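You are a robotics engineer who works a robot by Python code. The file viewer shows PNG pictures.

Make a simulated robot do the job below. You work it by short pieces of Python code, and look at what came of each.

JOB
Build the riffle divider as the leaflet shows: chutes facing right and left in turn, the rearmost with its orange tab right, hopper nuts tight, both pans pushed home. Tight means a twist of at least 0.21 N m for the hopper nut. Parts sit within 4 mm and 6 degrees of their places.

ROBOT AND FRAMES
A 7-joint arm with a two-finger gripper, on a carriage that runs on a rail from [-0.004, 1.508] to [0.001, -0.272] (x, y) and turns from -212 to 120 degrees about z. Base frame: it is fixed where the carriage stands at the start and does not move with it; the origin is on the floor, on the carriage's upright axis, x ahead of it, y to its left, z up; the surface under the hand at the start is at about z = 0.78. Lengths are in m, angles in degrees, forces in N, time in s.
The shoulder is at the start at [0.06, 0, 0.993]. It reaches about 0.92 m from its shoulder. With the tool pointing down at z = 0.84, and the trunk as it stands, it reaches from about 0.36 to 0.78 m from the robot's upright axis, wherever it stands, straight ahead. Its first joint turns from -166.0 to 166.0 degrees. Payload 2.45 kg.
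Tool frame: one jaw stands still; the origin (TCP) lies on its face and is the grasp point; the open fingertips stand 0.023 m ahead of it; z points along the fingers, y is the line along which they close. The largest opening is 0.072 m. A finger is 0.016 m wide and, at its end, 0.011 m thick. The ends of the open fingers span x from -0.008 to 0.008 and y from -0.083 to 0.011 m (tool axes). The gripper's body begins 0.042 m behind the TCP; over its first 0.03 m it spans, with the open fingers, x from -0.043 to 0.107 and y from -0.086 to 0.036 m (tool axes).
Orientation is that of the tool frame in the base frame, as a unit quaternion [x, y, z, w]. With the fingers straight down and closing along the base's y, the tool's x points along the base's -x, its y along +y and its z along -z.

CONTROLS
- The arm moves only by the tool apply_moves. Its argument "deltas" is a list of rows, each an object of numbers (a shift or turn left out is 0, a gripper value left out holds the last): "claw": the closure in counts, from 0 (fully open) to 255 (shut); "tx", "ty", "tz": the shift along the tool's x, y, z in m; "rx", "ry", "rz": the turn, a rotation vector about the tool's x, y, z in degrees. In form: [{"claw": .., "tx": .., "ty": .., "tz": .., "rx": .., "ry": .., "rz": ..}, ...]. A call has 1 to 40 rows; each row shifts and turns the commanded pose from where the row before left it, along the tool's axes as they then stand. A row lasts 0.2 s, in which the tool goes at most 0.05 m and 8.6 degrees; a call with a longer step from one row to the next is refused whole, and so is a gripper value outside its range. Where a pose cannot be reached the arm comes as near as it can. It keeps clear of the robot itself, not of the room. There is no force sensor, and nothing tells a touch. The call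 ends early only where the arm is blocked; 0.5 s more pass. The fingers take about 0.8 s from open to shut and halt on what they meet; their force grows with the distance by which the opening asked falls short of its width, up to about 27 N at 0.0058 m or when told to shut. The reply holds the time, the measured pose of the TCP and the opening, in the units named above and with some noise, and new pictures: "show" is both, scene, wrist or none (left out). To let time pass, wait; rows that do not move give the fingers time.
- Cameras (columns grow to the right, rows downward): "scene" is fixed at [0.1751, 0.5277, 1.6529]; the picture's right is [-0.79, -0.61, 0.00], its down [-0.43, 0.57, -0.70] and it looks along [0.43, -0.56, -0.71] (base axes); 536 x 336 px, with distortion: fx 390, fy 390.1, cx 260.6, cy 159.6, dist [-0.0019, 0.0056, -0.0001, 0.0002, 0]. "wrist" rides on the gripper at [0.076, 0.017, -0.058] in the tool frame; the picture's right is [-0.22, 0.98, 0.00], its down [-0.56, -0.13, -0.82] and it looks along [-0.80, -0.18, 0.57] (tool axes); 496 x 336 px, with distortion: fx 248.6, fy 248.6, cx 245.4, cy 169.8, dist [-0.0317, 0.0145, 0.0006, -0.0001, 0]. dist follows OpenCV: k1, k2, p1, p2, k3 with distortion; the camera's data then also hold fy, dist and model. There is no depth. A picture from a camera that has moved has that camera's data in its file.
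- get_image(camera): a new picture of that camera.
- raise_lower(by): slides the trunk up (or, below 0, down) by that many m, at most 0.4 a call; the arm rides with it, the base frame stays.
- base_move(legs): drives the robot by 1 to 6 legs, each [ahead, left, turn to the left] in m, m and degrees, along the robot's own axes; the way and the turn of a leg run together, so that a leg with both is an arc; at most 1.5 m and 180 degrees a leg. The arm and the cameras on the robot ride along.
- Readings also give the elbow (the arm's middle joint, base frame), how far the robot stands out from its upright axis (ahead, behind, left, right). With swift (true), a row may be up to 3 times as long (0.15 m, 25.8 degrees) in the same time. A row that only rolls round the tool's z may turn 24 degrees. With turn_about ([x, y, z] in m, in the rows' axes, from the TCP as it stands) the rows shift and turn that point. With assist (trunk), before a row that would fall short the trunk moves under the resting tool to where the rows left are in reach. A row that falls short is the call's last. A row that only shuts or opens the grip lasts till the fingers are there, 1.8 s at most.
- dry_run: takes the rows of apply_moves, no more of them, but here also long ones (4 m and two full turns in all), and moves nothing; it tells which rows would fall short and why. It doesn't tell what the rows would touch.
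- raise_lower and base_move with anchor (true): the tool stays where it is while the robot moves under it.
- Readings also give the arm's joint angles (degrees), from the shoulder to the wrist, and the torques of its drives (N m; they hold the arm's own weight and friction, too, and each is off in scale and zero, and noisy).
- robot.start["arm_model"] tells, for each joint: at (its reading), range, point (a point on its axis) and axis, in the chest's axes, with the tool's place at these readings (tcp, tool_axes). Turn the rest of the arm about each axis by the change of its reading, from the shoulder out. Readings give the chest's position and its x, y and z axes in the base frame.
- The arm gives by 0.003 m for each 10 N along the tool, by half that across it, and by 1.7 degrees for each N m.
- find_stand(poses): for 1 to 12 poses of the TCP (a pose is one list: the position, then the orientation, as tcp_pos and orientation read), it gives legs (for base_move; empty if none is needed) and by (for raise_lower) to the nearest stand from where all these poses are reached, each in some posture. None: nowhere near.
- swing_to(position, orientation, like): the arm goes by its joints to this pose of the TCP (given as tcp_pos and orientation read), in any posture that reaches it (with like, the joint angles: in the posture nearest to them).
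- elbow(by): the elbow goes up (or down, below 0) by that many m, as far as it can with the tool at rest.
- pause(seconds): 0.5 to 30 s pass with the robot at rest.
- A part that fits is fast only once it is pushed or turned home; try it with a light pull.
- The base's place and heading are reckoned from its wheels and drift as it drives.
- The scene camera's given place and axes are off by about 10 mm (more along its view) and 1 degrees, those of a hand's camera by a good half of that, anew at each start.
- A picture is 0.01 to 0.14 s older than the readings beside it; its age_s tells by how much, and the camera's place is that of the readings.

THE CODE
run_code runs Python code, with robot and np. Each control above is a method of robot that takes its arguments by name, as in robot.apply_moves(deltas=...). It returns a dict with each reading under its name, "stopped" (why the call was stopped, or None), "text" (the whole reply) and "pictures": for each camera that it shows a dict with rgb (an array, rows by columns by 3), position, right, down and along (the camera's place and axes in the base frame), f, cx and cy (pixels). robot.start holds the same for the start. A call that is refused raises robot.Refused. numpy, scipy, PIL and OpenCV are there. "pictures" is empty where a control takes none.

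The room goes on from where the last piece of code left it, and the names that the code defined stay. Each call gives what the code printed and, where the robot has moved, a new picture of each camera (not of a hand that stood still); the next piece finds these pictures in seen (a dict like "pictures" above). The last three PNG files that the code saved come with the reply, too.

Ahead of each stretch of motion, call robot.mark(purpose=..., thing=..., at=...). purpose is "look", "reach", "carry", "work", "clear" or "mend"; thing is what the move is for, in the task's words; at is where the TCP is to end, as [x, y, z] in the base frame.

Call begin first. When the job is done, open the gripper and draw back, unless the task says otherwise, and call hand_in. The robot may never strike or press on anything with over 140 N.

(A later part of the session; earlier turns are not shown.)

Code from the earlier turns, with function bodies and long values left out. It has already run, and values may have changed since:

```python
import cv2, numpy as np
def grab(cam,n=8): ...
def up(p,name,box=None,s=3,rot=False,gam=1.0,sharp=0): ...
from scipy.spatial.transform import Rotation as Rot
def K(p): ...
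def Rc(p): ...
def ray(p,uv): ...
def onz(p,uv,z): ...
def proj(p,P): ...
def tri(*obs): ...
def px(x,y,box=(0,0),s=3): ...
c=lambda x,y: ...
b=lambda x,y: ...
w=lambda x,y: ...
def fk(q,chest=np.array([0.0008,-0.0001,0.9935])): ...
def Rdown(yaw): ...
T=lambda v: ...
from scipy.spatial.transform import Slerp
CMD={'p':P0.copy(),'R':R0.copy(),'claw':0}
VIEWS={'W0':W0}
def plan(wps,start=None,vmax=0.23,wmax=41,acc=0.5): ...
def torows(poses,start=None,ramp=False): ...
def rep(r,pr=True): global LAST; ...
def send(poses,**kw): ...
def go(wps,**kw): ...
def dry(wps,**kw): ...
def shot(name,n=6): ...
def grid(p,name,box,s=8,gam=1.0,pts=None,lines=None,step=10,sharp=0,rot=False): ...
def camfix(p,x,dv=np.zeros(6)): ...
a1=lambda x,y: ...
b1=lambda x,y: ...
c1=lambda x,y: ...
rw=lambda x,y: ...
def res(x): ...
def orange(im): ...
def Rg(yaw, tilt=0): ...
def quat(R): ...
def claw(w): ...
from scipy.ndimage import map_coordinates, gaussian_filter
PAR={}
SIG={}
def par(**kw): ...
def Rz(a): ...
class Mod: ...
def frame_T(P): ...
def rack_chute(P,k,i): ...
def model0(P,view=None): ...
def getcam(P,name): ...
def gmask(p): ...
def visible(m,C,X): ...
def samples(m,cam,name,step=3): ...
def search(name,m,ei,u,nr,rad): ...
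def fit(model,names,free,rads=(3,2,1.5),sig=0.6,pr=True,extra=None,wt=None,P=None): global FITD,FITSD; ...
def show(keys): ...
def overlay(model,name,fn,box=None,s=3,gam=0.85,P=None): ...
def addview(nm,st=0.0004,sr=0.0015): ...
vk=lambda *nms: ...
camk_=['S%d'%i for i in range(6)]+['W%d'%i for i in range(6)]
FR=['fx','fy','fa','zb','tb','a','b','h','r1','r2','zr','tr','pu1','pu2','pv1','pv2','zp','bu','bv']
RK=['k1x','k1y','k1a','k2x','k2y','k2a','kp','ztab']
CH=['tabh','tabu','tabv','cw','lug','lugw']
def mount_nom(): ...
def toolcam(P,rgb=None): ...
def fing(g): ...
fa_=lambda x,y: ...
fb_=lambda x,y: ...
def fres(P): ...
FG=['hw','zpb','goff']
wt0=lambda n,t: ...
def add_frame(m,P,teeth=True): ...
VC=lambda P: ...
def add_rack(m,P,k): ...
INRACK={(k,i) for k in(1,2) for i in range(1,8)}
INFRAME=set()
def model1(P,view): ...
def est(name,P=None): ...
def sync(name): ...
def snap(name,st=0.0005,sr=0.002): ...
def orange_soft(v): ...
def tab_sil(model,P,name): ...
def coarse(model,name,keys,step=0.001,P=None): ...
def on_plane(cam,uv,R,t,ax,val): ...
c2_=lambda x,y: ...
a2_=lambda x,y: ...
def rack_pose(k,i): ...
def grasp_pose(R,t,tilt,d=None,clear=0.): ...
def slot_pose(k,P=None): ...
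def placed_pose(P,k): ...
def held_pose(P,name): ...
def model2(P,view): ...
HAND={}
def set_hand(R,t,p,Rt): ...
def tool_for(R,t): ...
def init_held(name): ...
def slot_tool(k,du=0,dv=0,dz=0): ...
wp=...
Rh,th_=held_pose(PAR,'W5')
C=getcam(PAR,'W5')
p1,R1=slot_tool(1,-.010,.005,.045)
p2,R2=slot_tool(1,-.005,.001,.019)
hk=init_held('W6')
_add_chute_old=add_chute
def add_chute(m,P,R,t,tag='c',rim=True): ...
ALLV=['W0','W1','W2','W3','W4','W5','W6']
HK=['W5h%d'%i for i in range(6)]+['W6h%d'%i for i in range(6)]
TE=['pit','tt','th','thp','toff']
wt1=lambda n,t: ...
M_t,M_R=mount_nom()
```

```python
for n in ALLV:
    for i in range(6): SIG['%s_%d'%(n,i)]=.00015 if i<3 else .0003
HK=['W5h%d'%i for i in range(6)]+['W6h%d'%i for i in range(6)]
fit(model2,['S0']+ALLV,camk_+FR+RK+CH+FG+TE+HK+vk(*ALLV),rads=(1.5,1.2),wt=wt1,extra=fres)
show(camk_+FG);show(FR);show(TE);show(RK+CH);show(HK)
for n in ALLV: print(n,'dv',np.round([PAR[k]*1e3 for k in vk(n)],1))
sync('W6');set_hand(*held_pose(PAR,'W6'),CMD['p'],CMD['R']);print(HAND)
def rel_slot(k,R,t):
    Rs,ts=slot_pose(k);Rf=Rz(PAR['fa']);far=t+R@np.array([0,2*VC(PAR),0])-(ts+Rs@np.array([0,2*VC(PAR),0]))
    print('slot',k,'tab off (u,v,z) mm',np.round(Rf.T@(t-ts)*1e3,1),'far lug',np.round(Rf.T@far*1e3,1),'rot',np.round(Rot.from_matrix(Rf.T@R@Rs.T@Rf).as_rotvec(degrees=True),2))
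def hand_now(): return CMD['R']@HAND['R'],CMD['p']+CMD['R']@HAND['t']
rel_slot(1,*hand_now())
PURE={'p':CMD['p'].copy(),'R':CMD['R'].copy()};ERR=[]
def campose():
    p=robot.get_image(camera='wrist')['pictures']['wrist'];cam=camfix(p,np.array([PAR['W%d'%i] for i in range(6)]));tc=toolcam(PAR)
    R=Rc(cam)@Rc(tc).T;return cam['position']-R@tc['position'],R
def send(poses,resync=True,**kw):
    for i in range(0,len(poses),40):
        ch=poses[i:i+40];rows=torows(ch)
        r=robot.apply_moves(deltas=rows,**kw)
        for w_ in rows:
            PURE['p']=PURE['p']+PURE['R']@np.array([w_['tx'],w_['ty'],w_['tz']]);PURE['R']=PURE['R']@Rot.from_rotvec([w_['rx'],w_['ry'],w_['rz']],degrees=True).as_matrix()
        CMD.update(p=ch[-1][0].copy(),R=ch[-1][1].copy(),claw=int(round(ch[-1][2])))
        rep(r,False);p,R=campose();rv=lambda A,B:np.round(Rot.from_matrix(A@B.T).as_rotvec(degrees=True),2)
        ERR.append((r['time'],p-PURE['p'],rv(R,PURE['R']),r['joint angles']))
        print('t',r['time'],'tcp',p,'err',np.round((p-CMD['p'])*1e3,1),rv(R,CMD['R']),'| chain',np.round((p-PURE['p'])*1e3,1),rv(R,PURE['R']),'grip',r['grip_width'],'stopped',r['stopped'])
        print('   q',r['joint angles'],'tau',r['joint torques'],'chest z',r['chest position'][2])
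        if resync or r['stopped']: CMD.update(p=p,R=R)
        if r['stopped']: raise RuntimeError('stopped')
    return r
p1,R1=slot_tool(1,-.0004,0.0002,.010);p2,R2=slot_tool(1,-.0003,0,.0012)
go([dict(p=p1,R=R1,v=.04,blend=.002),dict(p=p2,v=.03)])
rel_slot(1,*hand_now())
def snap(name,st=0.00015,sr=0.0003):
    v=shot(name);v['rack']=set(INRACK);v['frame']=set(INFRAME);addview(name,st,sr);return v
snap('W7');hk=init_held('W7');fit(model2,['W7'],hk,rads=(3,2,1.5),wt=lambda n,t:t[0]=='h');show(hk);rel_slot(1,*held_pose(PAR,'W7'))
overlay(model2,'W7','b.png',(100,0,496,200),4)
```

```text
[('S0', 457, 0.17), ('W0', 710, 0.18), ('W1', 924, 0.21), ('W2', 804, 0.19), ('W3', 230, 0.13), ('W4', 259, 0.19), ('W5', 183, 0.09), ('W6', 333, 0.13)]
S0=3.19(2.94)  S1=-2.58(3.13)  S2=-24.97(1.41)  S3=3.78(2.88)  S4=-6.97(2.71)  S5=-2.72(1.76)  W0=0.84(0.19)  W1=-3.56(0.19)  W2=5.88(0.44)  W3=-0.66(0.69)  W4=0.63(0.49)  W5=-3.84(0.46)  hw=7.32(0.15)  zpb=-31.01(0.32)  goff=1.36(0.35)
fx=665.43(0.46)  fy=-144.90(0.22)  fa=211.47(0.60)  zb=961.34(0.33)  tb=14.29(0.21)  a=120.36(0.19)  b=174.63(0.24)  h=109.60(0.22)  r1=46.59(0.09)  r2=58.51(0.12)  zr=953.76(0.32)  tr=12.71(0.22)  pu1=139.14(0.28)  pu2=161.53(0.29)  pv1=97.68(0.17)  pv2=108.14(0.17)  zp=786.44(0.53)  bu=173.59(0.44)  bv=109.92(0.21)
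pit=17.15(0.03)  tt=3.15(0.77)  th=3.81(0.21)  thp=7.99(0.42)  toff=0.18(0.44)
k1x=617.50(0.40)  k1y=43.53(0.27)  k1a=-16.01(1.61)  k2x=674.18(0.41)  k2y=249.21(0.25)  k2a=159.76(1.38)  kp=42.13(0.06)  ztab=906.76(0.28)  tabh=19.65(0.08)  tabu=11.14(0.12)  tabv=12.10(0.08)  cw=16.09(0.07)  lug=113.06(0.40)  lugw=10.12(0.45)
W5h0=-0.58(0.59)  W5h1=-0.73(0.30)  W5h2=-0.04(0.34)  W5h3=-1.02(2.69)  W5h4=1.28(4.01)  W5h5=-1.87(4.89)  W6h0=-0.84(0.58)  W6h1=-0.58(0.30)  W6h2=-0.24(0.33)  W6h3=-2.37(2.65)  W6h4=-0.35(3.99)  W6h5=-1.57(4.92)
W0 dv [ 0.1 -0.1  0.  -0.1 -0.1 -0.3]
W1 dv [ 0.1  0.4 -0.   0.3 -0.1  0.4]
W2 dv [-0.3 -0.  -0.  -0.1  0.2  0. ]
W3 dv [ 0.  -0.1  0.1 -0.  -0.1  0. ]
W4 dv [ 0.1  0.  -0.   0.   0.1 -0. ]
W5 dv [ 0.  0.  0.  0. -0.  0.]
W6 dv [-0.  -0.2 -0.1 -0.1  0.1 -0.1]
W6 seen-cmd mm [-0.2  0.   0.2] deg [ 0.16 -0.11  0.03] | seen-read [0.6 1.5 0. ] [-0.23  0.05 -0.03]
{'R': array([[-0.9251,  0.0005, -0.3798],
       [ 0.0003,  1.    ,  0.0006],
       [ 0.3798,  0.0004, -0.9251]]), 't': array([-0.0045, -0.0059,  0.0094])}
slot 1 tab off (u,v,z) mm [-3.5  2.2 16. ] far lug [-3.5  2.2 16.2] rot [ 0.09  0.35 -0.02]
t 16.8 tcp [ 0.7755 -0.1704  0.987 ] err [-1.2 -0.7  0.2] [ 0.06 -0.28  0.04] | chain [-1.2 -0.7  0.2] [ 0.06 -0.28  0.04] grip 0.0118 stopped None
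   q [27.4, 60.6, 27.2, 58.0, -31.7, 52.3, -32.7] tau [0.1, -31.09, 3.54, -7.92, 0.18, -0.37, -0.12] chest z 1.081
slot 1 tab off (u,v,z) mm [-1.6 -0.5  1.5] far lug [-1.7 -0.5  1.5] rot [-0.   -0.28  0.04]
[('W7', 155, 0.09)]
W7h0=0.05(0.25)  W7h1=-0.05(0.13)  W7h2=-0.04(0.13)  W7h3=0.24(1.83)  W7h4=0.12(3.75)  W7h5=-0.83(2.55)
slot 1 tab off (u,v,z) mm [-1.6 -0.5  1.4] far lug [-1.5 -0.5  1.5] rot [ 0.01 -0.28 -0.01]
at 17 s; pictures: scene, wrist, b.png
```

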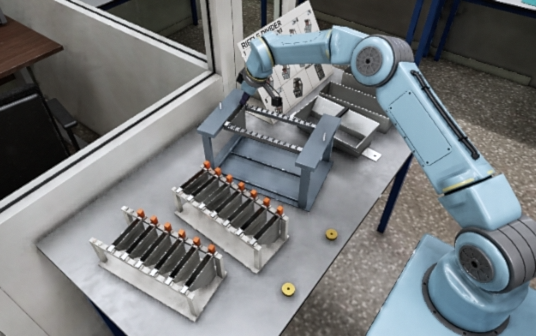

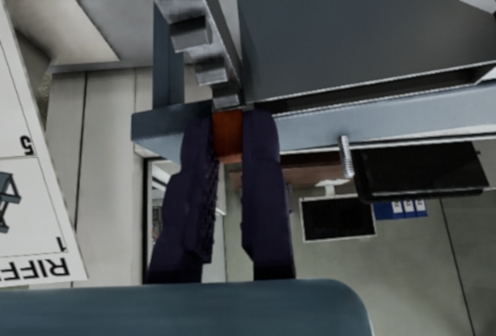

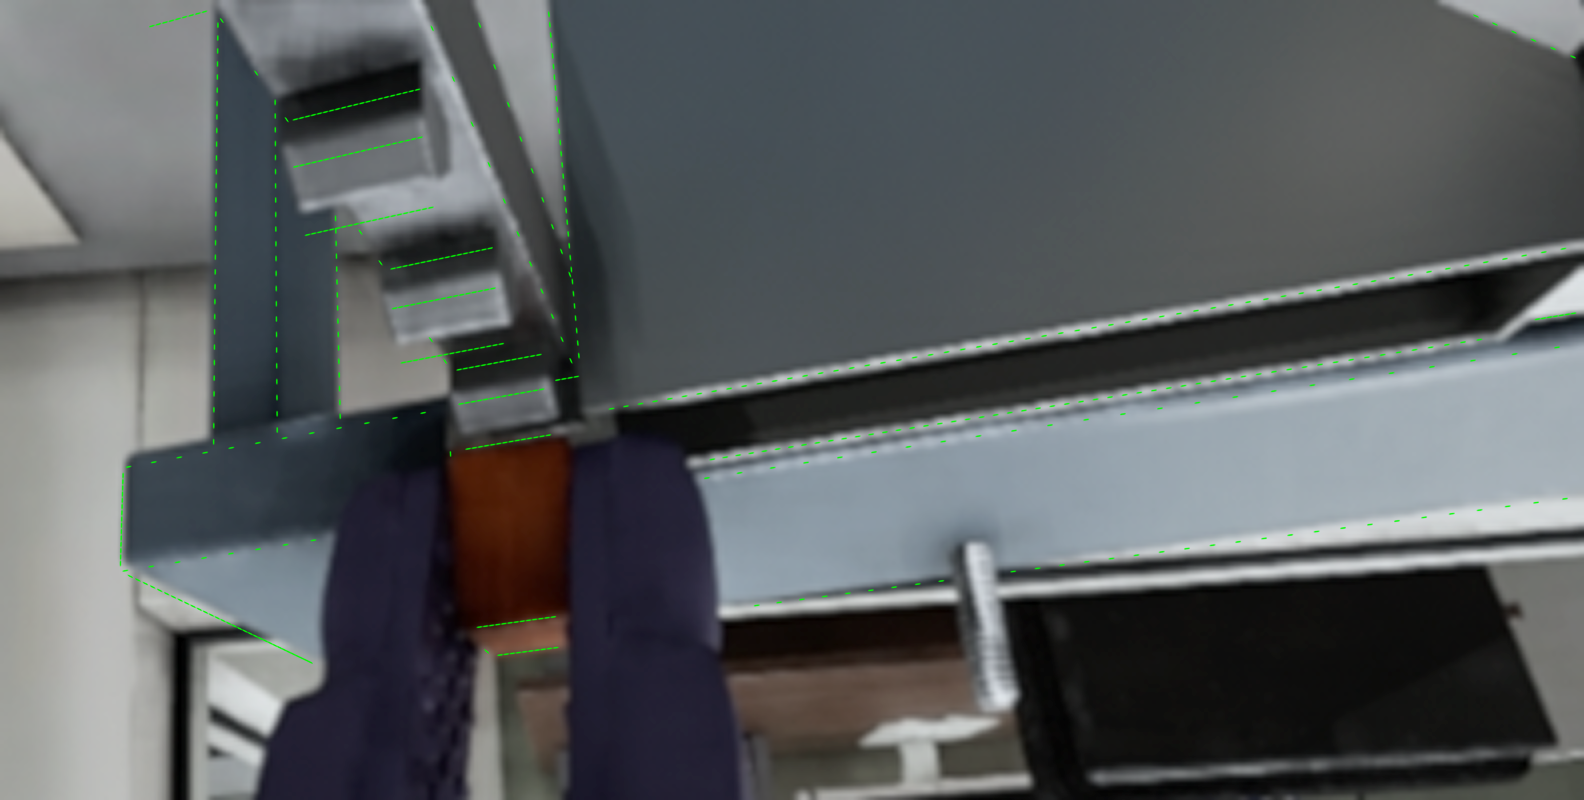

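```python
print([(n,VIEWS[n]['age_s']) for n in ALLV+['W7']])
snap('W7b',.002,.004);print(VIEWS['W7b']['age_s'],VIEWS['W7b']['position']-VIEWS['W7']['position'],np.abs(VIEWS['W7b']['rgb'].astype(float)/VIEWS['W7b']['rgb'].mean()-VIEWS['W7']['rgb']/VIEWS['W7']['rgb'].mean()).max())
VIEWS['W7b']['held']=VIEWS['W7']['held'];par(**{'W7bh%d'%i:(0,.002) for i in range(6)})
PAR['W7b_2']=.0015
fit(model2,['W7b'],vk('W7b'),rads=(3,2,1.5,1.2),wt=lambda n,t:t[0]!='h');show(vk('W7b'))
overlay(model2,'W7b','b.png',(100,0,496,200),4)
SB=grab('scene',6);SB['rack']=set(INRACK);SB['frame']=set();VIEWS['SB']=SB
overlay(model2,'SB','a.png',(180,70,350,220),7)
```

```text
[('W0', 0.111), ('W1', 0.131), ('W2', 0.112), ('W3', 0.114), ('W4', 0.133), ('W5', 0.12), ('W6', 0.122), ('W7', 0.123)]
0.123 [0. 0. 0.] 0.03913978784767602
[('W7b', 228, 0.34)]
W7b_0=1.25(0.27)  W7b_1=0.51(0.19)  W7b_2=0.70(0.38)  W7b_3=-1.68(1.40)  W7b_4=-1.10(2.34)  W7b_5=-1.59(1.86)
at 17 s; pictures: b.png, a.png
```

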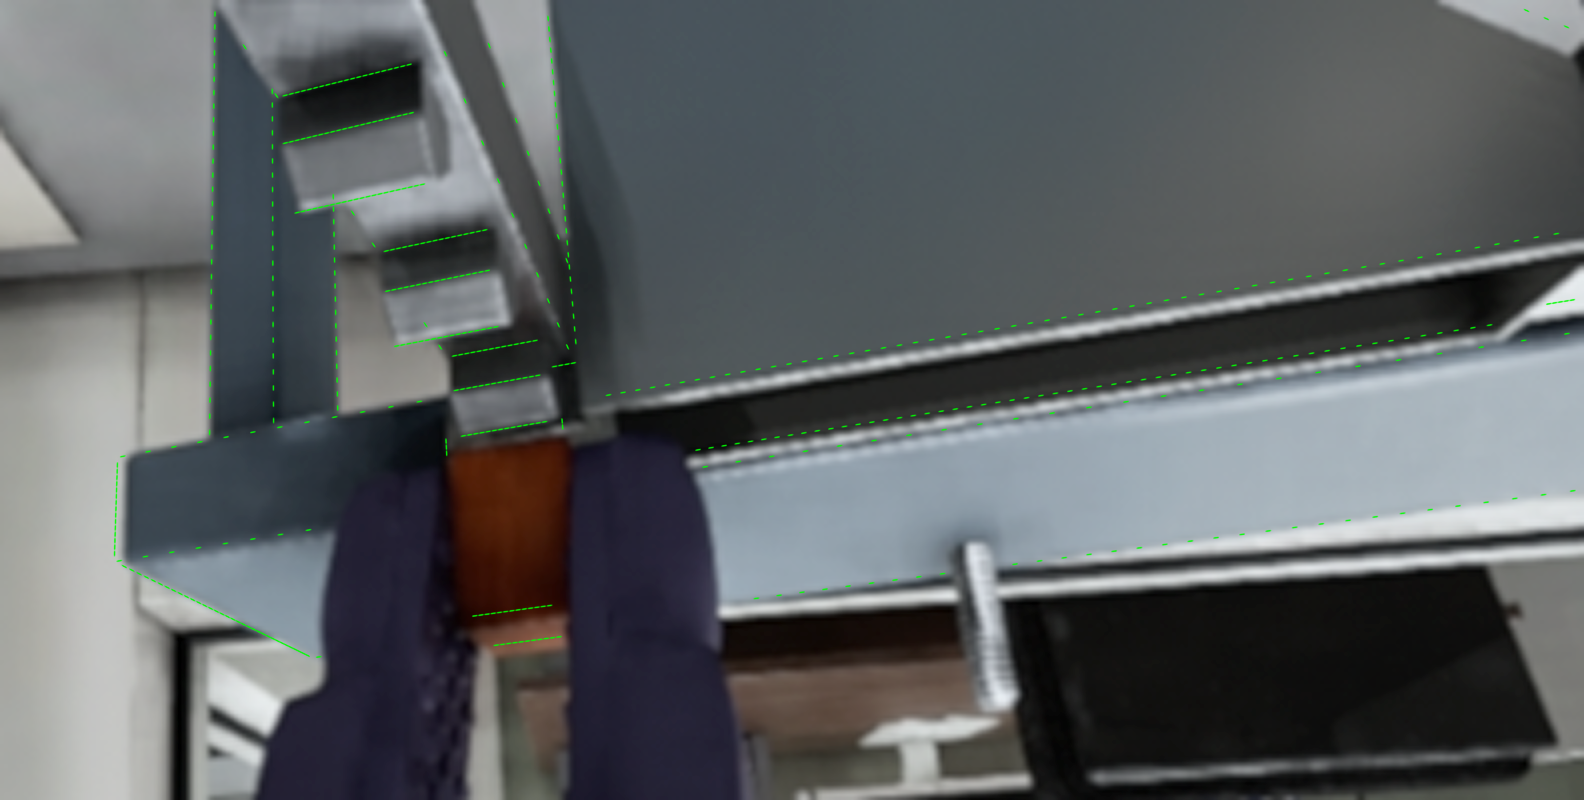

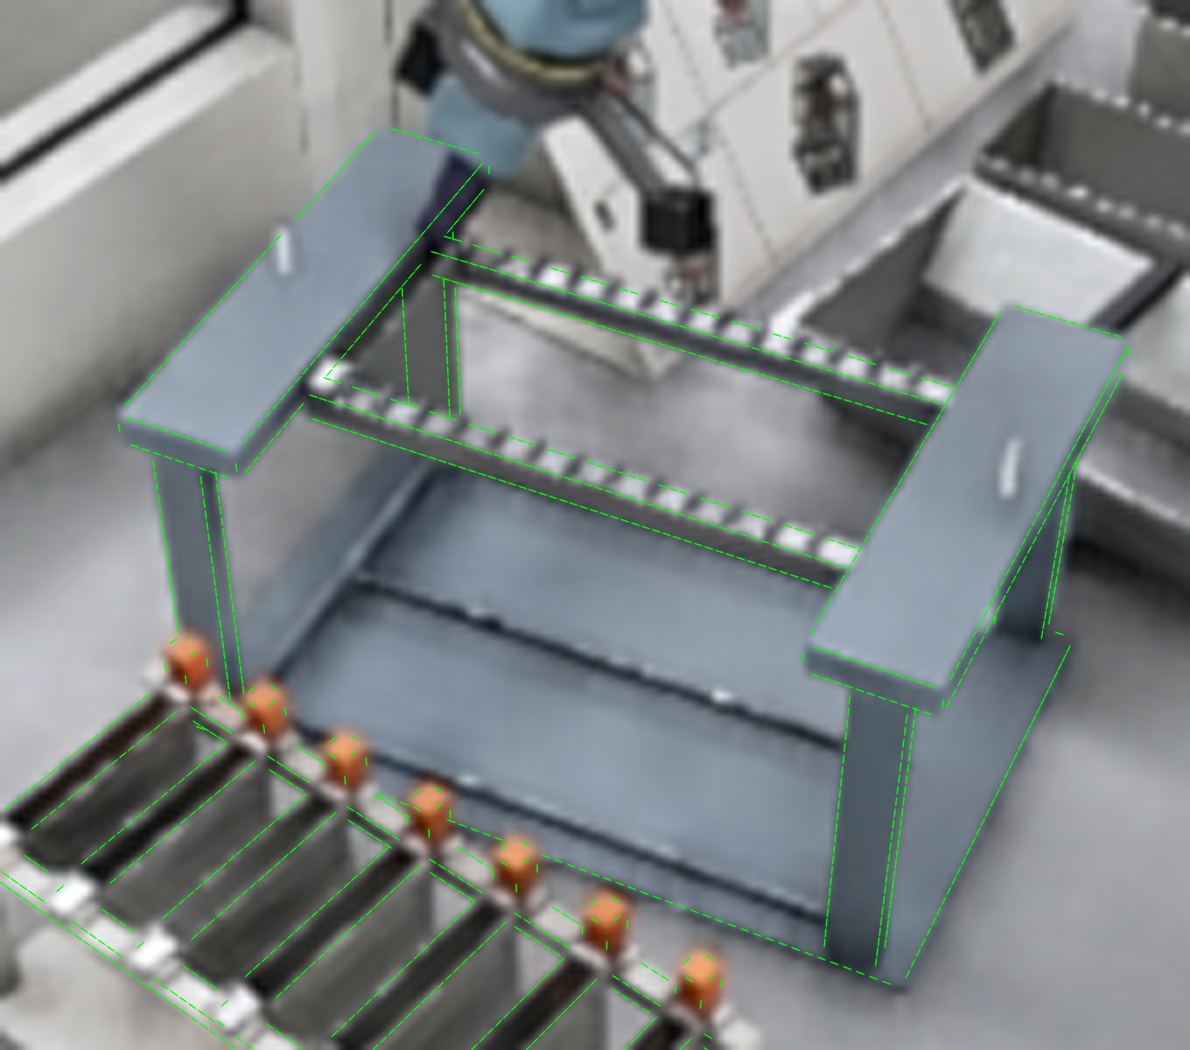

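```python
def T4(p,R): T=np.eye(4);T[:3,:3]=R;T[:3,3]=p;return T
rd=lambda v:Rot.from_rotvec(v,degrees=True).as_matrix()
syn={'W2':([.1,-2.7,2.1],[.01,.07,.16]),'W3':([.3,.7,-.5],[-.11,.13,-.11]),'W4':([.6,-.8,-.5],[-.02,-.1,-.18]),'W5':([-1.9,-.2,-.1],[-.12,-.19,-.24]),'W6':([1.9,1.4,-1.7],[.16,.41,.22])}
VIEWS['W7']['cp'],VIEWS['W7']['cR']=p2.copy(),R1.copy()
seq=['W2','W3','W4','W5','W6','W7'];chain={}
aft={n:T4(VIEWS[n]['cp']+np.array(syn[n][0])/1e3,rd(syn[n][1])@VIEWS[n]['cR']) for n in syn}
chain['W2']=aft['W2']
for a_,b_ in zip(seq[:-1],seq[1:]): chain[b_]=chain[a_]@np.linalg.inv(aft[a_])@T4(VIEWS[b_]['cp'],VIEWS[b_]['cR'])
ALLV=['W0','W1']+seq
for n in ALLV:
    for i in range(6): SIG['%s_%d'%(n,i)]=.0007 if i<3 else .002
for i in range(6): PAR['W7_%d'%i]=PAR['W7b_%d'%i]
for i,x in enumerate([.0012,.0002,.0007]): PAR['W7h%d'%i]+=x
HK=[n+'h%d'%i for n in('W5','W6','W7') for i in range(6)]
for k in HK: SIG[k]=.002 if k[-1] in '012' else .008
def readres(P):
    r=[fres(P)]
    for n in ALLV:
        p,R=est(n,P);v=VIEWS[n];r+=[(p-v['tp'])/.0007,Rot.from_matrix(R@v['tR'].T).as_rotvec()/.002]
    return np.concatenate(r)
M_t,M_R=mount_nom()
fit(model2,['S0']+ALLV,camk_+FR+RK+CH+FG+TE+HK+vk(*ALLV),rads=(2,1.5,1.2),wt=wt1,extra=readres)
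show(camk_+FG);show(FR);show(TE);show(RK+CH)
for n in ALLV:
    p,R=est(n);v=VIEWS[n]
    s_='' if n not in chain else ('seen-chain',np.round((p-chain[n][:3,3])*1e3,1),np.round(Rot.from_matrix(R@chain[n][:3,:3].T).as_rotvec()*1e3,1))
    print(n,'dv',np.round([PAR[k]*1e3 for k in vk(n)],1),'seen-read',np.round((p-v['tp'])*1e3,1),np.round(Rot.from_matrix(R@v['tR'].T).as_rotvec()*1e3,1),*s_)
rel_slot(1,*held_pose(PAR,'W6'));rel_slot(1,*held_pose(PAR,'W7'))
```

```text
[('S0', 461, 0.19), ('W0', 707, 0.18), ('W1', 920, 0.19), ('W2', 802, 0.17), ('W3', 232, 0.1), ('W4', 261, 0.16), ('W5', 192, 0.09), ('W6', 348, 0.11), ('W7', 395, 0.15)]
S0=1.13(3.03)  S1=-2.52(3.18)  S2=-23.69(1.58)  S3=3.72(2.93)  S4=-5.00(2.77)  S5=-2.06(1.86)  W0=0.95(0.22)  W1=-3.31(0.21)  W2=5.90(0.54)  W3=1.06(1.02)  W4=-0.76(1.07)  W5=-2.84(0.80)  hw=7.30(0.15)  zpb=-30.99(0.36)  goff=1.36(0.37)
fx=665.13(0.55)  fy=-144.84(0.30)  fa=209.77(0.98)  zb=961.27(0.40)  tb=14.56(0.18)  a=120.07(0.20)  b=174.17(0.29)  h=109.11(0.24)  r1=46.53(0.10)  r2=58.46(0.14)  zr=953.69(0.40)  tr=12.68(0.20)  pu1=138.58(0.30)  pu2=161.15(0.32)  pv1=97.70(0.17)  pv2=108.13(0.18)  zp=786.31(0.62)  bu=173.50(0.48)  bv=109.96(0.23)
pit=17.04(0.03)  tt=3.79(0.69)  th=4.17(0.11)  thp=7.91(0.31)  toff=0.10(0.38)
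k1x=617.31(0.52)  k1y=43.41(0.35)  k1a=-16.16(1.80)  k2x=674.24(0.57)  k2y=249.28(0.38)  k2a=157.22(1.86)  kp=42.04(0.07)  ztab=906.90(0.40)  tabh=19.68(0.08)  tabu=11.10(0.12)  tabv=12.13(0.09)  cw=16.07(0.07)  lug=113.29(0.42)  lugw=10.09(0.41)
W0 dv [ 0.3  0.1  0.2  0.4  0.1 -0.4] seen-read [-0.4 -0.4  0.2] [ 0.5 -1.6  0.2]
W1 dv [ 0.1  0.5 -0.6  0.6 -1.5  1.6] seen-read [ 0.2 -0.2 -0.2] [-0.4  1.7 -0.3]
W2 dv [-0.5  0.1  0.4 -0.2  0.8 -0.2] seen-read [-0.6 -0.3 -0.5] [ 0.5 -0.9  0.1] seen-chain [-0.7  0.  -0. ] [1.1 0.9 0.6]
W3 dv [-0.4 -0.2  0.3 -1.2 -0.5  0. ] seen-read [0.7 0.3 0.2] [ 0.7  0.  -0.1] seen-chain [-0.2  0.3 -0.9] [-2.5  2.3 -1.8]
W4 dv [ 0.1 -0.2  0.1  0.9  2.4  0.1] seen-read [ 0.2 -0.7 -0.3] [-2.5 -0.3  0. ] seen-chain [ 0.1 -0.5 -1.2] [-1.5  0.4 -3.9]
W5 dv [ 1.   0.3 -0.6 -0.9 -0.6  0.5] seen-read [-0.8  0.3  0.8] [1.7 0.4 0.2] seen-chain [-2.4 -0.  -1. ] [-4.2 -2.2 -9.4]
W6 dv [-0.6 -0.7 -0.5  1.7  0.3 -0. ] seen-read [-0.   0.9 -0.4] [-2.5  1.  -0.9] seen-chain [-1.6  0.5 -2.2] [-0.1  4.6 -5.7]
W7 dv [ 0.2  0.2  0.6 -0.9 -0.5 -1. ] seen-read [0.5 0.1 0.4] [ 0.4 -0.1  0.2] seen-chain [-2.2  0.4 -0.9] [-1.9 -1.1 -6.1]
slot 1 tab off (u,v,z) mm [-3.   1.9 15.7] far lug [-3.   1.9 16.2] rot [0.25 0.39 0.02]
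slot 1 tab off (u,v,z) mm [-0.1 -0.4  2.2] far lug [-0.1 -0.4  2.2] rot [ 0.02 -0.22 -0.03]
at 17 s; pictures: none, as the robot has not moved
```

```python
def gridinit(model,name,wt,rng=.0024,step=.0004,sd=.0009):
    m=model(PAR,name);cam=getcam(PAR,name);ei,tt,u,nr=samples(m,cam,name,step=3)
    w_=np.array([float(wt(name,m.tag[j])) for j in ei]);ok=w_>0
    if ok.sum()<15: return None
    V=m.verts();E=np.array(m.E);X=(V[E[ei,0]]*(1-tt)+V[E[ei,1]]*tt)[ok];u,nr,ei=u[ok],nr[ok],ei[ok]
    im=gaussian_filter(VIEWS[name]['rgb'].astype(np.float32),(.7,.7,0));gy,gx=np.gradient(im,axis=(0,1))
    ss=np.arange(-14,14.01,.25);q=u[:,None,:]+ss[None,:,None]*nr[:,None,:];f=lambda a:map_coordinates(a,[q[...,1],q[...,0]],order=1,mode='nearest')
    g=np.sqrt(sum((f(gx[...,c])*nr[:,:1]+f(gy[...,c])*nr[:,1:])**2 for c in range(3))/3)
    isrim=np.array([m.tag[j].endswith('rim') for j in ei])
    if isrim.any():
        l=gaussian_filter(f(im.mean(2))[isrim],(0,2));g[isrim]=np.maximum(0,-np.gradient(np.gradient(l,.25,axis=1),.25,axis=1))
    g=g/(gaussian_filter(g,(0,10))+2.)*np.minimum(1,g/6)
    J=np.stack([((proj(cam,X-1e-4*e)-u)*nr).sum(1)/1e-4 for e in np.eye(3)],1)
    ax=np.arange(-rng,rng+1e-9,step);G=np.stack(np.meshgrid(ax,ax,ax,indexing='ij'),-1).reshape(-1,3)
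    idx=np.clip(np.round((G@J.T+14)/.25).astype(int),0,len(ss)-1);sc=g[np.arange(len(g))[None,:],idx].sum(1)
    x0=np.array([PAR[k] for k in vk(name)[:3]]);sc2=sc/np.sqrt(len(g))-.25*(((G+x0)/sd)**2).sum(1)/2
    d=G[sc2.argmax()]
    for k,x in zip(vk(name)[:3],x0+d):PAR[k]=x
    return d
def held_pose(P,name):
    v=VIEWS[name];x=np.array([P[name+'h%d'%i] for i in range(6)])
    if 'hand' in v:
        p,R=est(name,P);R,t=R@v['hand'][0],p+R@v['hand'][1]
    else: R,t=v['held']
    return R@Rot.from_rotvec(x[3:]).as_matrix(),t+R@x[:3]
def snap(name,st=0.0007,sr=0.002):
    v=shot(name);v['rack']=set(INRACK);v['frame']=set(INFRAME);addview(name,st,sr);return v
def readres1(name):
    def f(P):
        p,R=est(name,P);v=VIEWS[name]
        return np.r_[(p-v['tp'])/.0007,Rot.from_matrix(R@v['tR'].T).as_rotvec()/.002,(p-v['cp'])/.0015,Rot.from_matrix(R@v['cR'].T).as_rotvec()/.005]
    return f
def quality(tagf=lambda t:True):
    d,r=FITD[0];r=r[[tagf(t) for t in d[6]]];return 'n %d med %.2f in %.2f'%(len(r),np.median(np.abs(r)),np.mean(np.abs(r)<.6)) if len(r) else 'none'
def locate(name,wt,more=[]):
    d=gridinit(model2,name,wt)
    fit(model2,[name],vk(name)+more,rads=(2,1.5,1.2),wt=wt,extra=readres1(name),pr=False)
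    print('  locate',name,quality(),'dv',np.round([PAR[k]*1e3 for k in vk(name)],1),'sd',np.round([FITSD[k]*1e3 for k in vk(name)],1));sync(name)
def see_hand(name):
    v=VIEWS[name];v['held']=True;v['hand']=(HAND['R'].copy(),HAND['t'].copy())
    hk=[name+'h%d'%i for i in range(6)];par(**{k:(0,s) for k,s in zip(hk,[.0005,.0006,.0005,.012,.006,.003])})
    fit(model2,[name],hk,rads=(3,2,1.5),wt=lambda n,t:t[0]=='h' and t not in('hlug','hlug0'),pr=False)
    print('  in hand',quality(),np.round([PAR[k]*1e3 for k in hk],1));set_hand(*held_pose(PAR,name),*est(name))
def send(poses,**kw):
    for i in range(0,len(poses),40):
        ch=poses[i:i+40];r=robot.apply_moves(deltas=torows(ch),**kw)
        CMD.update(p=ch[-1][0].copy(),R=ch[-1][1].copy(),claw=int(round(ch[-1][2])))
        rep(r)
        if r['stopped']: raise RuntimeError('stopped')
    return r
wt_rack=lambda n,t:t in('ctab','crim','clug','beam','rail','post')
wt_frame=lambda n,t:t in('beam','rail','post','tooth','ridge','ptab','prim','plug','ctab','crim')
def note_placed(k):
    R,t=hand_now();Rs,ts=slot_pose(k);o=Rz(PAR['fa']).T@(t-ts);n='s%d'%k
    par(**{n+'u':(o[0],.0005),n+'v':(o[1],.0005),n+'a':(Rot.from_matrix(R@Rs.T).as_rotvec()[2],.005),n+'z':(0,.0002)});INFRAME.add(k)
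def release(k):
    R,t=hand_now();p=CMD['p'].copy();Rt=CMD['R'];note_placed(k)
    robot.mark(purpose='clear',thing='chute %d'%k,at=(p+[0,0,.03]).tolist())
    send([(p,Rt,claw(.024))])
    return R[:,1]
def to_pregrasp(v_,rk,tilt,nxt):
    R,t=rack_chute(PAR,*rk);pg,Rt=grasp_pose(R,t,tilt,clear=.0025);p=CMD['p'].copy()
    zc=1.045 # TCP height over the frame: fingertips 45 mm above the tabs
    top=p+.003*v_;top[2]=p[2]+.028
    # leave the frame toward the racks, then sink toward the tab
    over=np.array([pg[0]*.6+p[0]*.4,min(pg[1],.075),zc]);turn=np.degrees(np.linalg.norm(Rot.from_matrix(Rt@CMD['R'].T).as_rotvec()))
    if turn>90:
        yaw0=np.degrees(np.arctan2(-CMD['R'][0,1],CMD['R'][1,1]));yaw0-=360*(yaw0>90);yaw1=np.degrees(np.arctan2(R[1,0],R[0,0]))
        t0=np.degrees(np.arcsin(-CMD['R'][2,0]));f=lambda s:Rg(yaw0+(yaw1-yaw0)*s,t0+(tilt-t0)*s)
        mid=(top+over)/2;mid[2]=zc+.005
        wp=[dict(p=mid,R=f(.4),blend=.05),dict(p=over+[0,0,-.0],R=f(.8),blend=.05)]
    else:
        wp=[dict(p=over,R=Slerp([0,1],Rot.from_matrix([CMD['R'],Rt]))(.6).as_matrix(),blend=.06)]
    return [dict(p=p+.002*v_+[0,0,.004],v=.05,blend=.002),dict(p=top,v=.12,blend=.012)]+wp+[dict(p=pg+[0,0,.055],R=Rt,blend=.02),dict(p=pg+[0,0,.026],v=.1)],pg
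sync('W7');set_hand(*held_pose(PAR,'W7'),CMD['p'],CMD['R'])
robot.mark(purpose='carry',thing='chute 1',at=slot_tool(1)[0].tolist())
go([dict(p=CMD['p']+[0,0,-.0019],v=.03)])
v_=release(1)
wp,pg=to_pregrasp(v_,(1,7),-12,2);dry(wp)
robot.mark(purpose='reach',thing='chute 2',at=pg.tolist())
go(wp);snap('A2');locate('A2',wt_rack);overlay(model2,'A2','a.png')
```

```text
W7 seen-cmd mm [0.2 0.  0.7] deg [-0.07 -0.03 -0.07] | seen-read [0.5 0.1 0.4] [ 0.02 -0.01  0.01]
t 17.1 tcp [ 0.7752 -0.1706  0.9872] err mm [-0.5 -0.2  1.5] rot err [-0.01 -0.11 -0.01] grip 0.0118 stopped None
   q [27.4, 60.6, 27.2, 58.0, -31.7, 52.2, -32.7] tau [-0.3, -29.34, 3.13, -6.73, 0.1, -0.43, -0.04]
t 17.7 tcp [ 0.7764 -0.1691  0.9852] err mm [ 0.7  1.3 -0.5] rot err [-0.01 -0.11 -0.01] grip 0.024 stopped None
   q [27.4, 60.6, 27.2, 58.2, -31.7, 51.9, -32.6] tau [-0.5, -30.61, 3.18, -6.75, 0.04, -0.42, -0.08]
13 rows; every row is in reach
t 20.7 tcp [0.4959 0.0557 0.9411] err mm [-0.2  1.4 -0.1] rot err [ 0.13  0.17 -0.01] grip 0.024 stopped None
   q [8.9, 39.7, 20.9, 111.6, -29.4, 51.2, 9.1] tau [-0.5, -22.54, 1.99, -4.63, 0.04, 0.29, -0.06]
  locate A2 n 696 med 0.16 in 0.90 dv [-1.4  0.4  0.6  0.6 -0.4 -0.2] sd [0.1 0.2 0.1 0.8 0.7 0.6]
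A2 seen-cmd mm [-0.7  0.7  1.6] deg [ 0.1   0.08 -0.1 ] | seen-read [-0.5 -0.7  1.7] [-0.03 -0.09 -0.09]
at 21 s; pictures: scene, wrist, a.png
```

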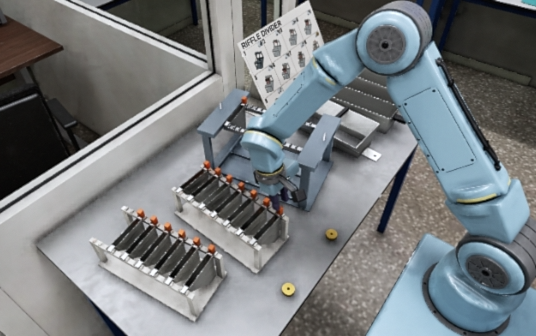

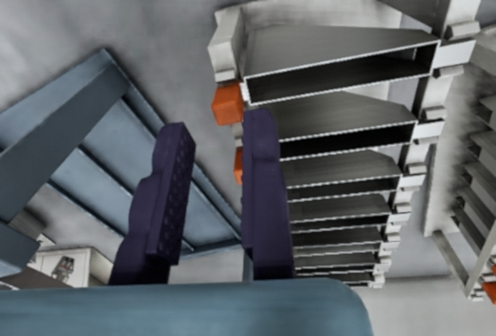

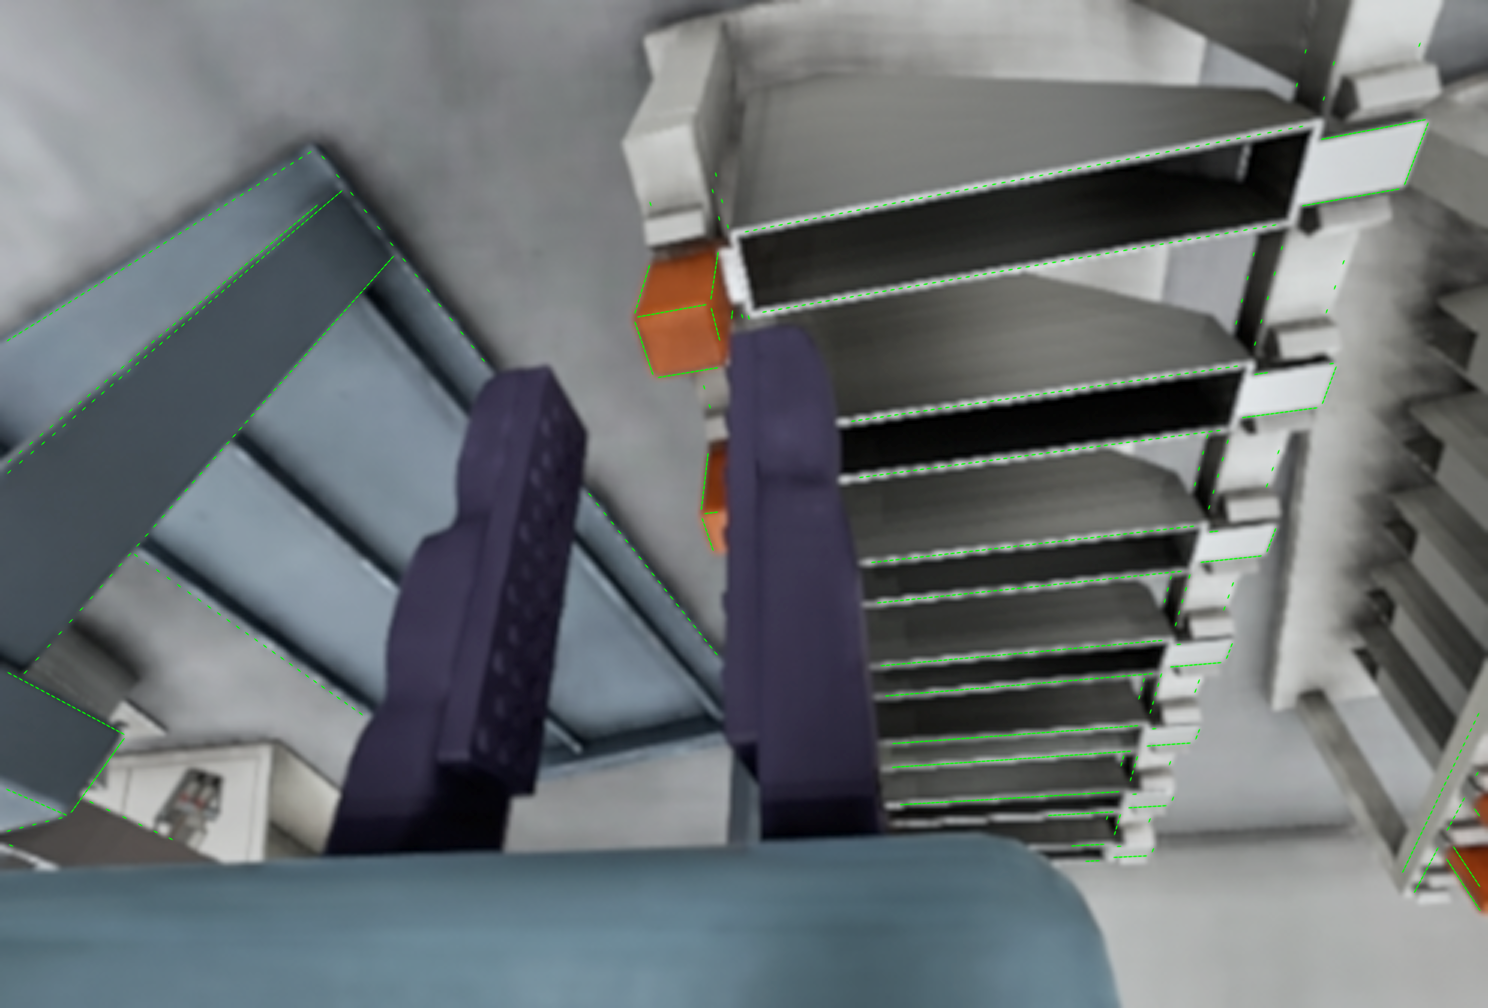

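```python
def pick(rk,tilt,k):
    Rk,tk=rack_chute(PAR,*rk);pg,Rt=grasp_pose(Rk,tk,tilt);v_=Rk[:,1]
    ps=plan([dict(p=pg+.0018*v_+[0,0,.016],R=Rt,v=.08,blend=.005),dict(p=pg+.0018*v_,claw=claw(.021),v=.06)])
    ps+=[(pg+.0002*v_,Rt,claw(.018)),(pg+.0002*v_,Rt,255)]
    robot.mark(purpose='reach',thing='chute %d'%k,at=pg.tolist())
    r=send(ps);assert .0105<r['grip_width']<.013,r['grip_width']
    set_hand(Rk,tk,pg+.0004*v_,Rt);INRACK.discard(rk)
    return Rk
def yawtilt(R):
    y=np.degrees(np.arctan2(-R[0,1],R[1,1]));return y-360*(y>90),np.degrees(np.arcsin(-R[2,0]))
def carry_path(Rk,k,hover=(-.005,.002,.021),entry=(-.012,.006,.112),bias=np.zeros(3)):
    p0=CMD['p'].copy();v_=Rk[:,1];pe,Re=slot_tool(k,*entry);pe=pe+bias;zc=pe[2]+.014
    y0,t0=yawtilt(CMD['R']);y1,_=yawtilt(Re);f=lambda s:Rg(y0+(y1-y0)*s,t0)
    wp=[dict(p=p0+[0,0,.028],v=.07,blend=.008),dict(p=p0+.004*v_+[0,0,.125],v=.17,blend=.02)]
    a=p0+.004*v_;a[2]=zc;b_=pe.copy();b_[2]=zc
    if k%2==0:
        wp+=[dict(p=a+(b_-a)*.15,R=f(.16),blend=.04),dict(p=a+(b_-a)*.55+[0,0,.004],R=f(.55),blend=.05),dict(p=a+(b_-a)*.97,R=f(.95),blend=.01),dict(p=pe,R=Re,blend=.006)]
    else:
        s=min(.25,.03/np.linalg.norm(b_-a))
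        wp+=[dict(p=a+(b_-a)*s,R=f(s),blend=.04),dict(p=b_,R=Re,blend=.014),dict(p=pe,blend=.006)]
    mid=(entry[0]*.8+hover[0]*.2,entry[1]*.8+hover[1]*.2,hover[2]+.024)
    wp+=[dict(p=slot_tool(k,*mid)[0]+bias,v=.16,blend=.012),dict(p=slot_tool(k,*hover)[0]+bias,v=.07)]
    return wp
def at_hover(name,k):
    snap(name);see_hand(name)
    more=['s%d%s'%(j,c_) for j in sorted(INFRAME)[-6:] for c_ in 'uva']
    locate(name,wt_frame,more);rel_slot(k,*hand_now())
Rk=pick((1,7),-12,2)
wp=carry_path(Rk,2,hover=(-.008,.004,.030));dry(wp)
```

```text
t 22.3 tcp [0.4971 0.0516 0.9144] err mm [ 1.  -0.4 -0.8] rot err [-0.1  -0.18  0.01] grip 0.0121 stopped None
   q [7.9, 42.7, 19.2, 111.9, -29.8, 46.9, 11.2] tau [-0.31, -22.67, 1.86, -4.12, 0.1, 0.32, 0.0]
30 rows; every row is in reach
at 22 s; pictures: scene, wrist
```

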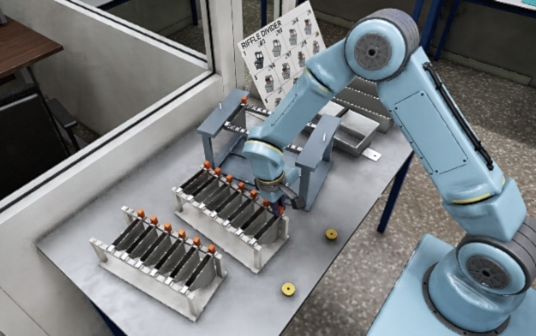

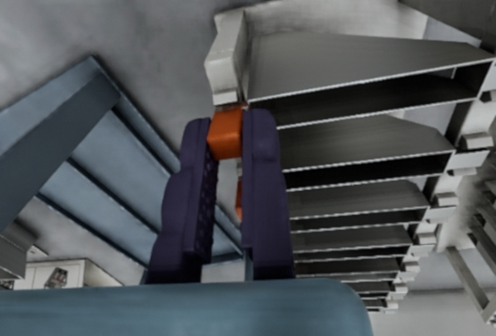

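```python
robot.mark(purpose='carry',thing='chute 2',at=slot_tool(2)[0].tolist())
go(wp);print(LAST['elbow']);at_hover('B2',2);overlay(model2,'B2','a.png')
```

```text
t 28.8 tcp [ 0.7368 -0.084   1.0146] err mm [ 1.3  2.1 -2.2] rot err [ 0.1  -0.11  0.34] grip 0.0121 stopped None
   q [0.6, 52.0, -15.7, 66.2, 4.4, 62.3, 130.3] tau [-0.49, -29.95, -1.75, -7.59, 0.26, -0.03, -0.06]
[0.403, -0.0156, 1.3032]
  in hand n 177 med 0.15 in 0.95 [-0.5  0.4  0.4  5.1  0.1  2.3]
  locate B2 n 980 med 0.25 in 0.86 dv [ 2.4  0.7  0.6 -1.1  1.3  0.4] sd [0.1 0.1 0.1 0.6 0.6 0.4]
B2 seen-cmd mm [ 1.3  0.3 -1.7] deg [0.11 0.01 0.22] | seen-read [-0.  -1.8  0.5] [ 0.01  0.12 -0.11]
slot 2 tab off (u,v,z) mm [-6.2 -4.4 28.7] far lug [-5.6 -4.4 29. ] rot [-0.18 -0.02  0.36]
at 29 s; pictures: scene, wrist, a.png
```

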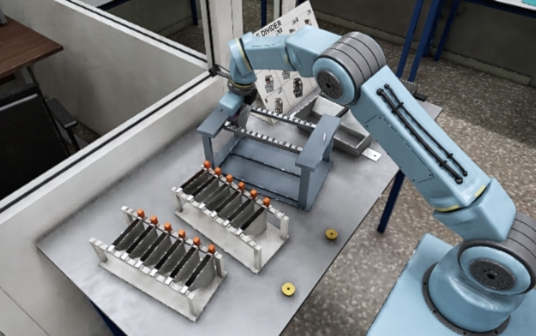

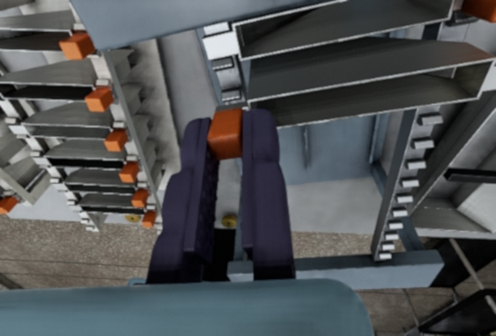

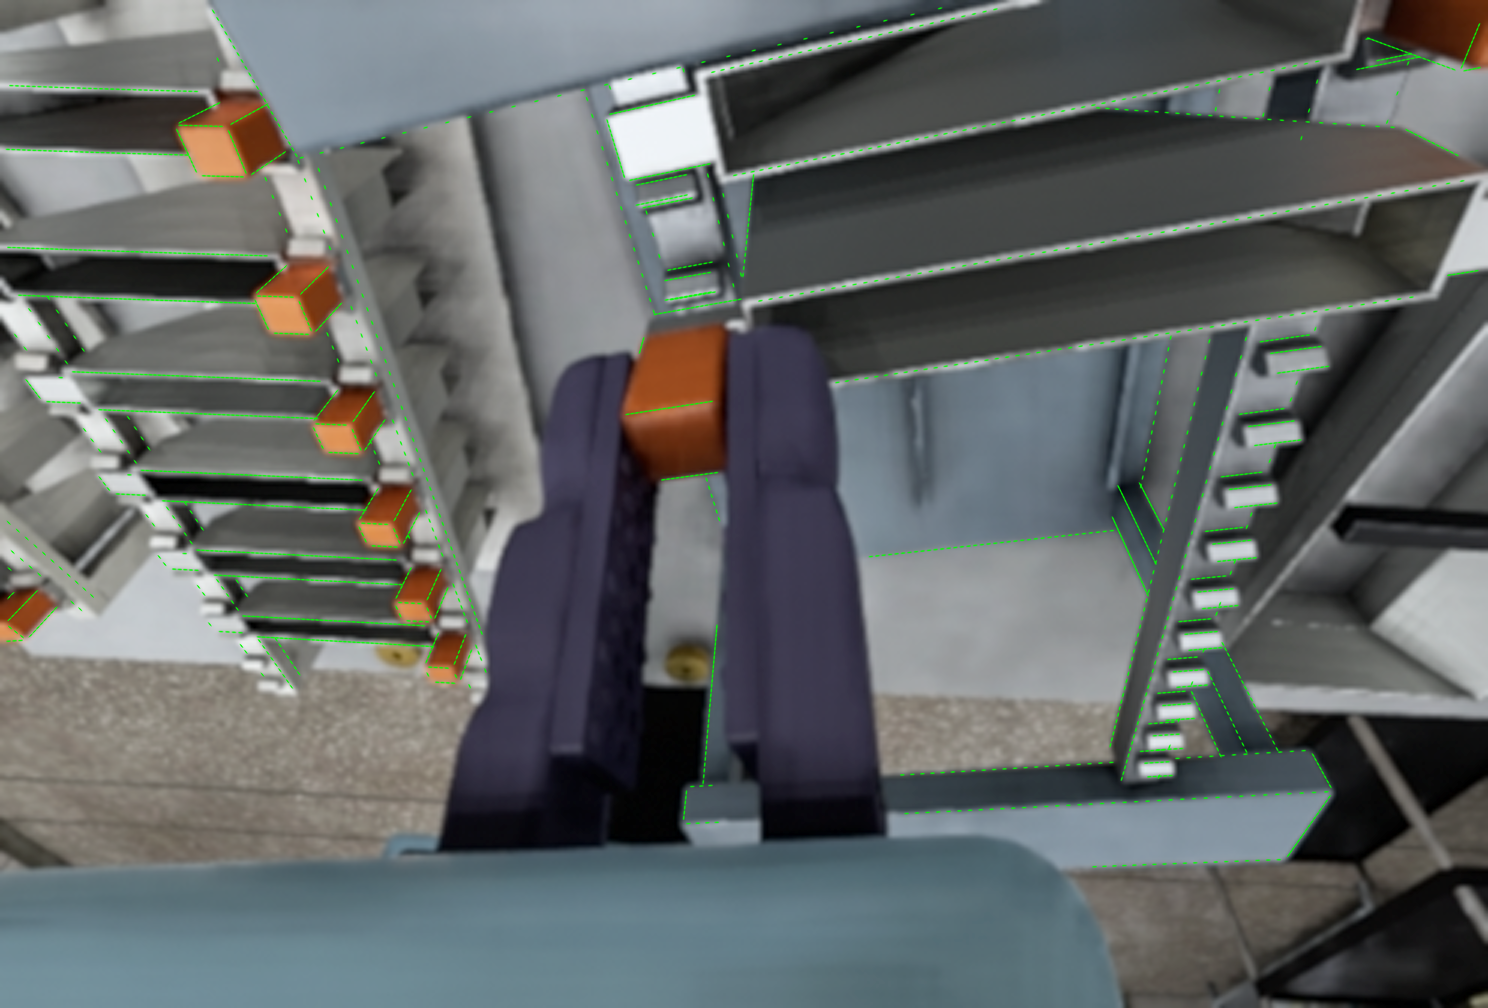

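```python
ALLV=['W0','W1','W2','W3','W4','W5','W6','W7','A2','B2']
def globalfit(names,rads=(1.5,1.2),more=[]):
    global M_t,M_R
    M_t,M_R=mount_nom()
    def rr(P):
        r=[fres(P)]
        for n in names:
            p,R=est(n,P);v=VIEWS[n];r+=[(p-v['tp'])/.0007,Rot.from_matrix(R@v['tR'].T).as_rotvec()/.002]
        return np.concatenate(r)
    wt=lambda n,t:0 if (n in('S0','W0') and t in('tooth','ridge')) or (n=='S0' and t in('crim','clug')) or t=='krail' or t[0]=='h' else 1
    fit(model2,['S0']+names,camk_+FR+RK+CH+FG+TE+more+vk(*names),rads=rads,wt=wt,extra=rr)
    show(camk_+FG);show(FR);show(TE);show(RK+CH+more);print(toolcam(PAR)['position'])
    for n in names:
        p,R=est(n);v=VIEWS[n]
        print(n,'dv',np.round([PAR[k]*1e3 for k in vk(n)],1),'seen-read',np.round((p-v['tp'])*1e3,1),np.round(Rot.from_matrix(R@v['tR'].T).as_rotvec()*1e3,1))
del VIEWS['W7b']
globalfit(ALLV,rads=(2,1.5,1.2),more=['s1u','s1v','s1a','lift0'])
see_hand('B2');sync('B2');rel_slot(2,*hand_now());overlay(model2,'B2','a.png',(180,0,496,280),4)
```

```text
[('S0', 452, 0.18), ('W0', 707, 0.2), ('W1', 928, 0.2), ('W2', 810, 0.17), ('W3', 233, 0.11), ('W4', 262, 0.21), ('W5', 33, 0.31), ('W6', 195, 0.19), ('W7', 244, 0.3), ('A2', 769, 0.13), ('B2', 1071, 0.21)]
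S0=1.11(2.94)  S1=-0.74(3.08)  S2=-23.04(1.53)  S3=5.13(2.84)  S4=-4.86(2.68)  S5=-1.77(1.83)  W0=0.95(0.17)  W1=-3.70(0.19)  W2=5.18(0.31)  W3=0.26(0.80)  W4=-0.65(0.87)  W5=-2.91(0.69)  hw=7.36(0.14)  zpb=-31.25(0.29)  goff=1.60(0.33)
fx=664.77(0.28)  fy=-144.57(0.23)  fa=209.22(0.83)  zb=961.25(0.30)  tb=14.79(0.13)  a=120.19(0.13)  b=174.18(0.25)  h=109.33(0.16)  r1=46.60(0.08)  r2=58.53(0.12)  zr=953.73(0.31)  tr=12.67(0.16)  pu1=138.44(0.18)  pu2=160.62(0.19)  pv1=97.61(0.14)  pv2=108.25(0.15)  zp=786.33(0.43)  bu=173.71(0.23)  bv=109.89(0.18)
pit=17.04(0.02)  tt=4.00(0.17)  th=4.08(0.10)  thp=7.73(0.13)  toff=-0.04(0.09)
k1x=616.81(0.28)  k1y=43.61(0.25)  k1a=-15.99(1.09)  k2x=673.70(0.36)  k2y=249.31(0.33)  k2a=157.53(1.74)  kp=41.95(0.04)  ztab=906.88(0.31)  tabh=19.54(0.08)  tabu=11.09(0.11)  tabv=12.12(0.08)  cw=16.14(0.05)  lug=113.13(0.22)  lugw=9.91(0.15)  s1u=-0.18(0.18)  s1v=-0.49(0.21)  s1a=0.81(1.52)  lift0=24.66(0.47)
[ 0.0733  0.017  -0.0529]
W0 dv [ 0.5  0.2  0.1  0.2  0.7 -0.5] seen-read [-0.6 -0.3 -0.1] [ 0.6 -0.9  0.6]
W1 dv [ 0.4  0.8 -0.6  0.2 -0.8  1.2] seen-read [ 0.1 -0.1 -0.5] [-0.6  2.7 -0.2]
W2 dv [-0.3  0.4  0.2 -0.5  1.2 -0.6] seen-read [-0.7 -0.2 -0.9] [ 0.5 -0.4  0.2]
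W3 dv [-0.3 -0.2  0.4 -1.1 -0.7 -0.3] seen-read [ 0.5  0.1 -0. ] [ 0.9 -0.1  0.2]
W4 dv [ 0.3 -0.3  0.2  1.   2.3 -0.3] seen-read [ 0.2 -0.9 -0.5] [-2.2 -0.3  0.1]
W5 dv [ 1.1  0.3 -0.5 -1.  -0.7  0.1] seen-read [-0.9  0.2  0.7] [1.7 0.4 0.4]
W6 dv [-0.5 -0.7 -0.4  1.9  0.1 -0.5] seen-read [-0.1  0.9 -0.6] [-2.2  1.  -0.7]
W7 dv [ 0.5  0.3  0.5 -1.4 -0.7 -1.2] seen-read [0.5 0.1 0.1] [-0.1 -0.1  0.5]
A2 dv [-0.8  0.4  0.2  0.6  0.3  0.5] seen-read [-0.3 -0.8  1.2] [-0.2 -0.7 -0.5]
B2 dv [ 1.2  1.   0.3 -1.   0.9  1.1] seen-read [-0.8 -1.3  0.1] [ 0.   1.4 -0.9]
  in hand n 170 med 0.12 in 0.98 [-0.2  0.2  0.2  0.1 -0.3  0.8]
B2 seen-cmd mm [-0.8  0.4 -0.4] deg [-0.01 -0.04  0.06] | seen-read [-0.8 -1.3  0.1] [ 0.    0.08 -0.05]
slot 2 tab off (u,v,z) mm [-6.3 -4.2 28.6] far lug [-5.3 -4.2 29. ] rot [-0.21 -0.04  0.5 ]
at 29 s; pictures: a.png
```

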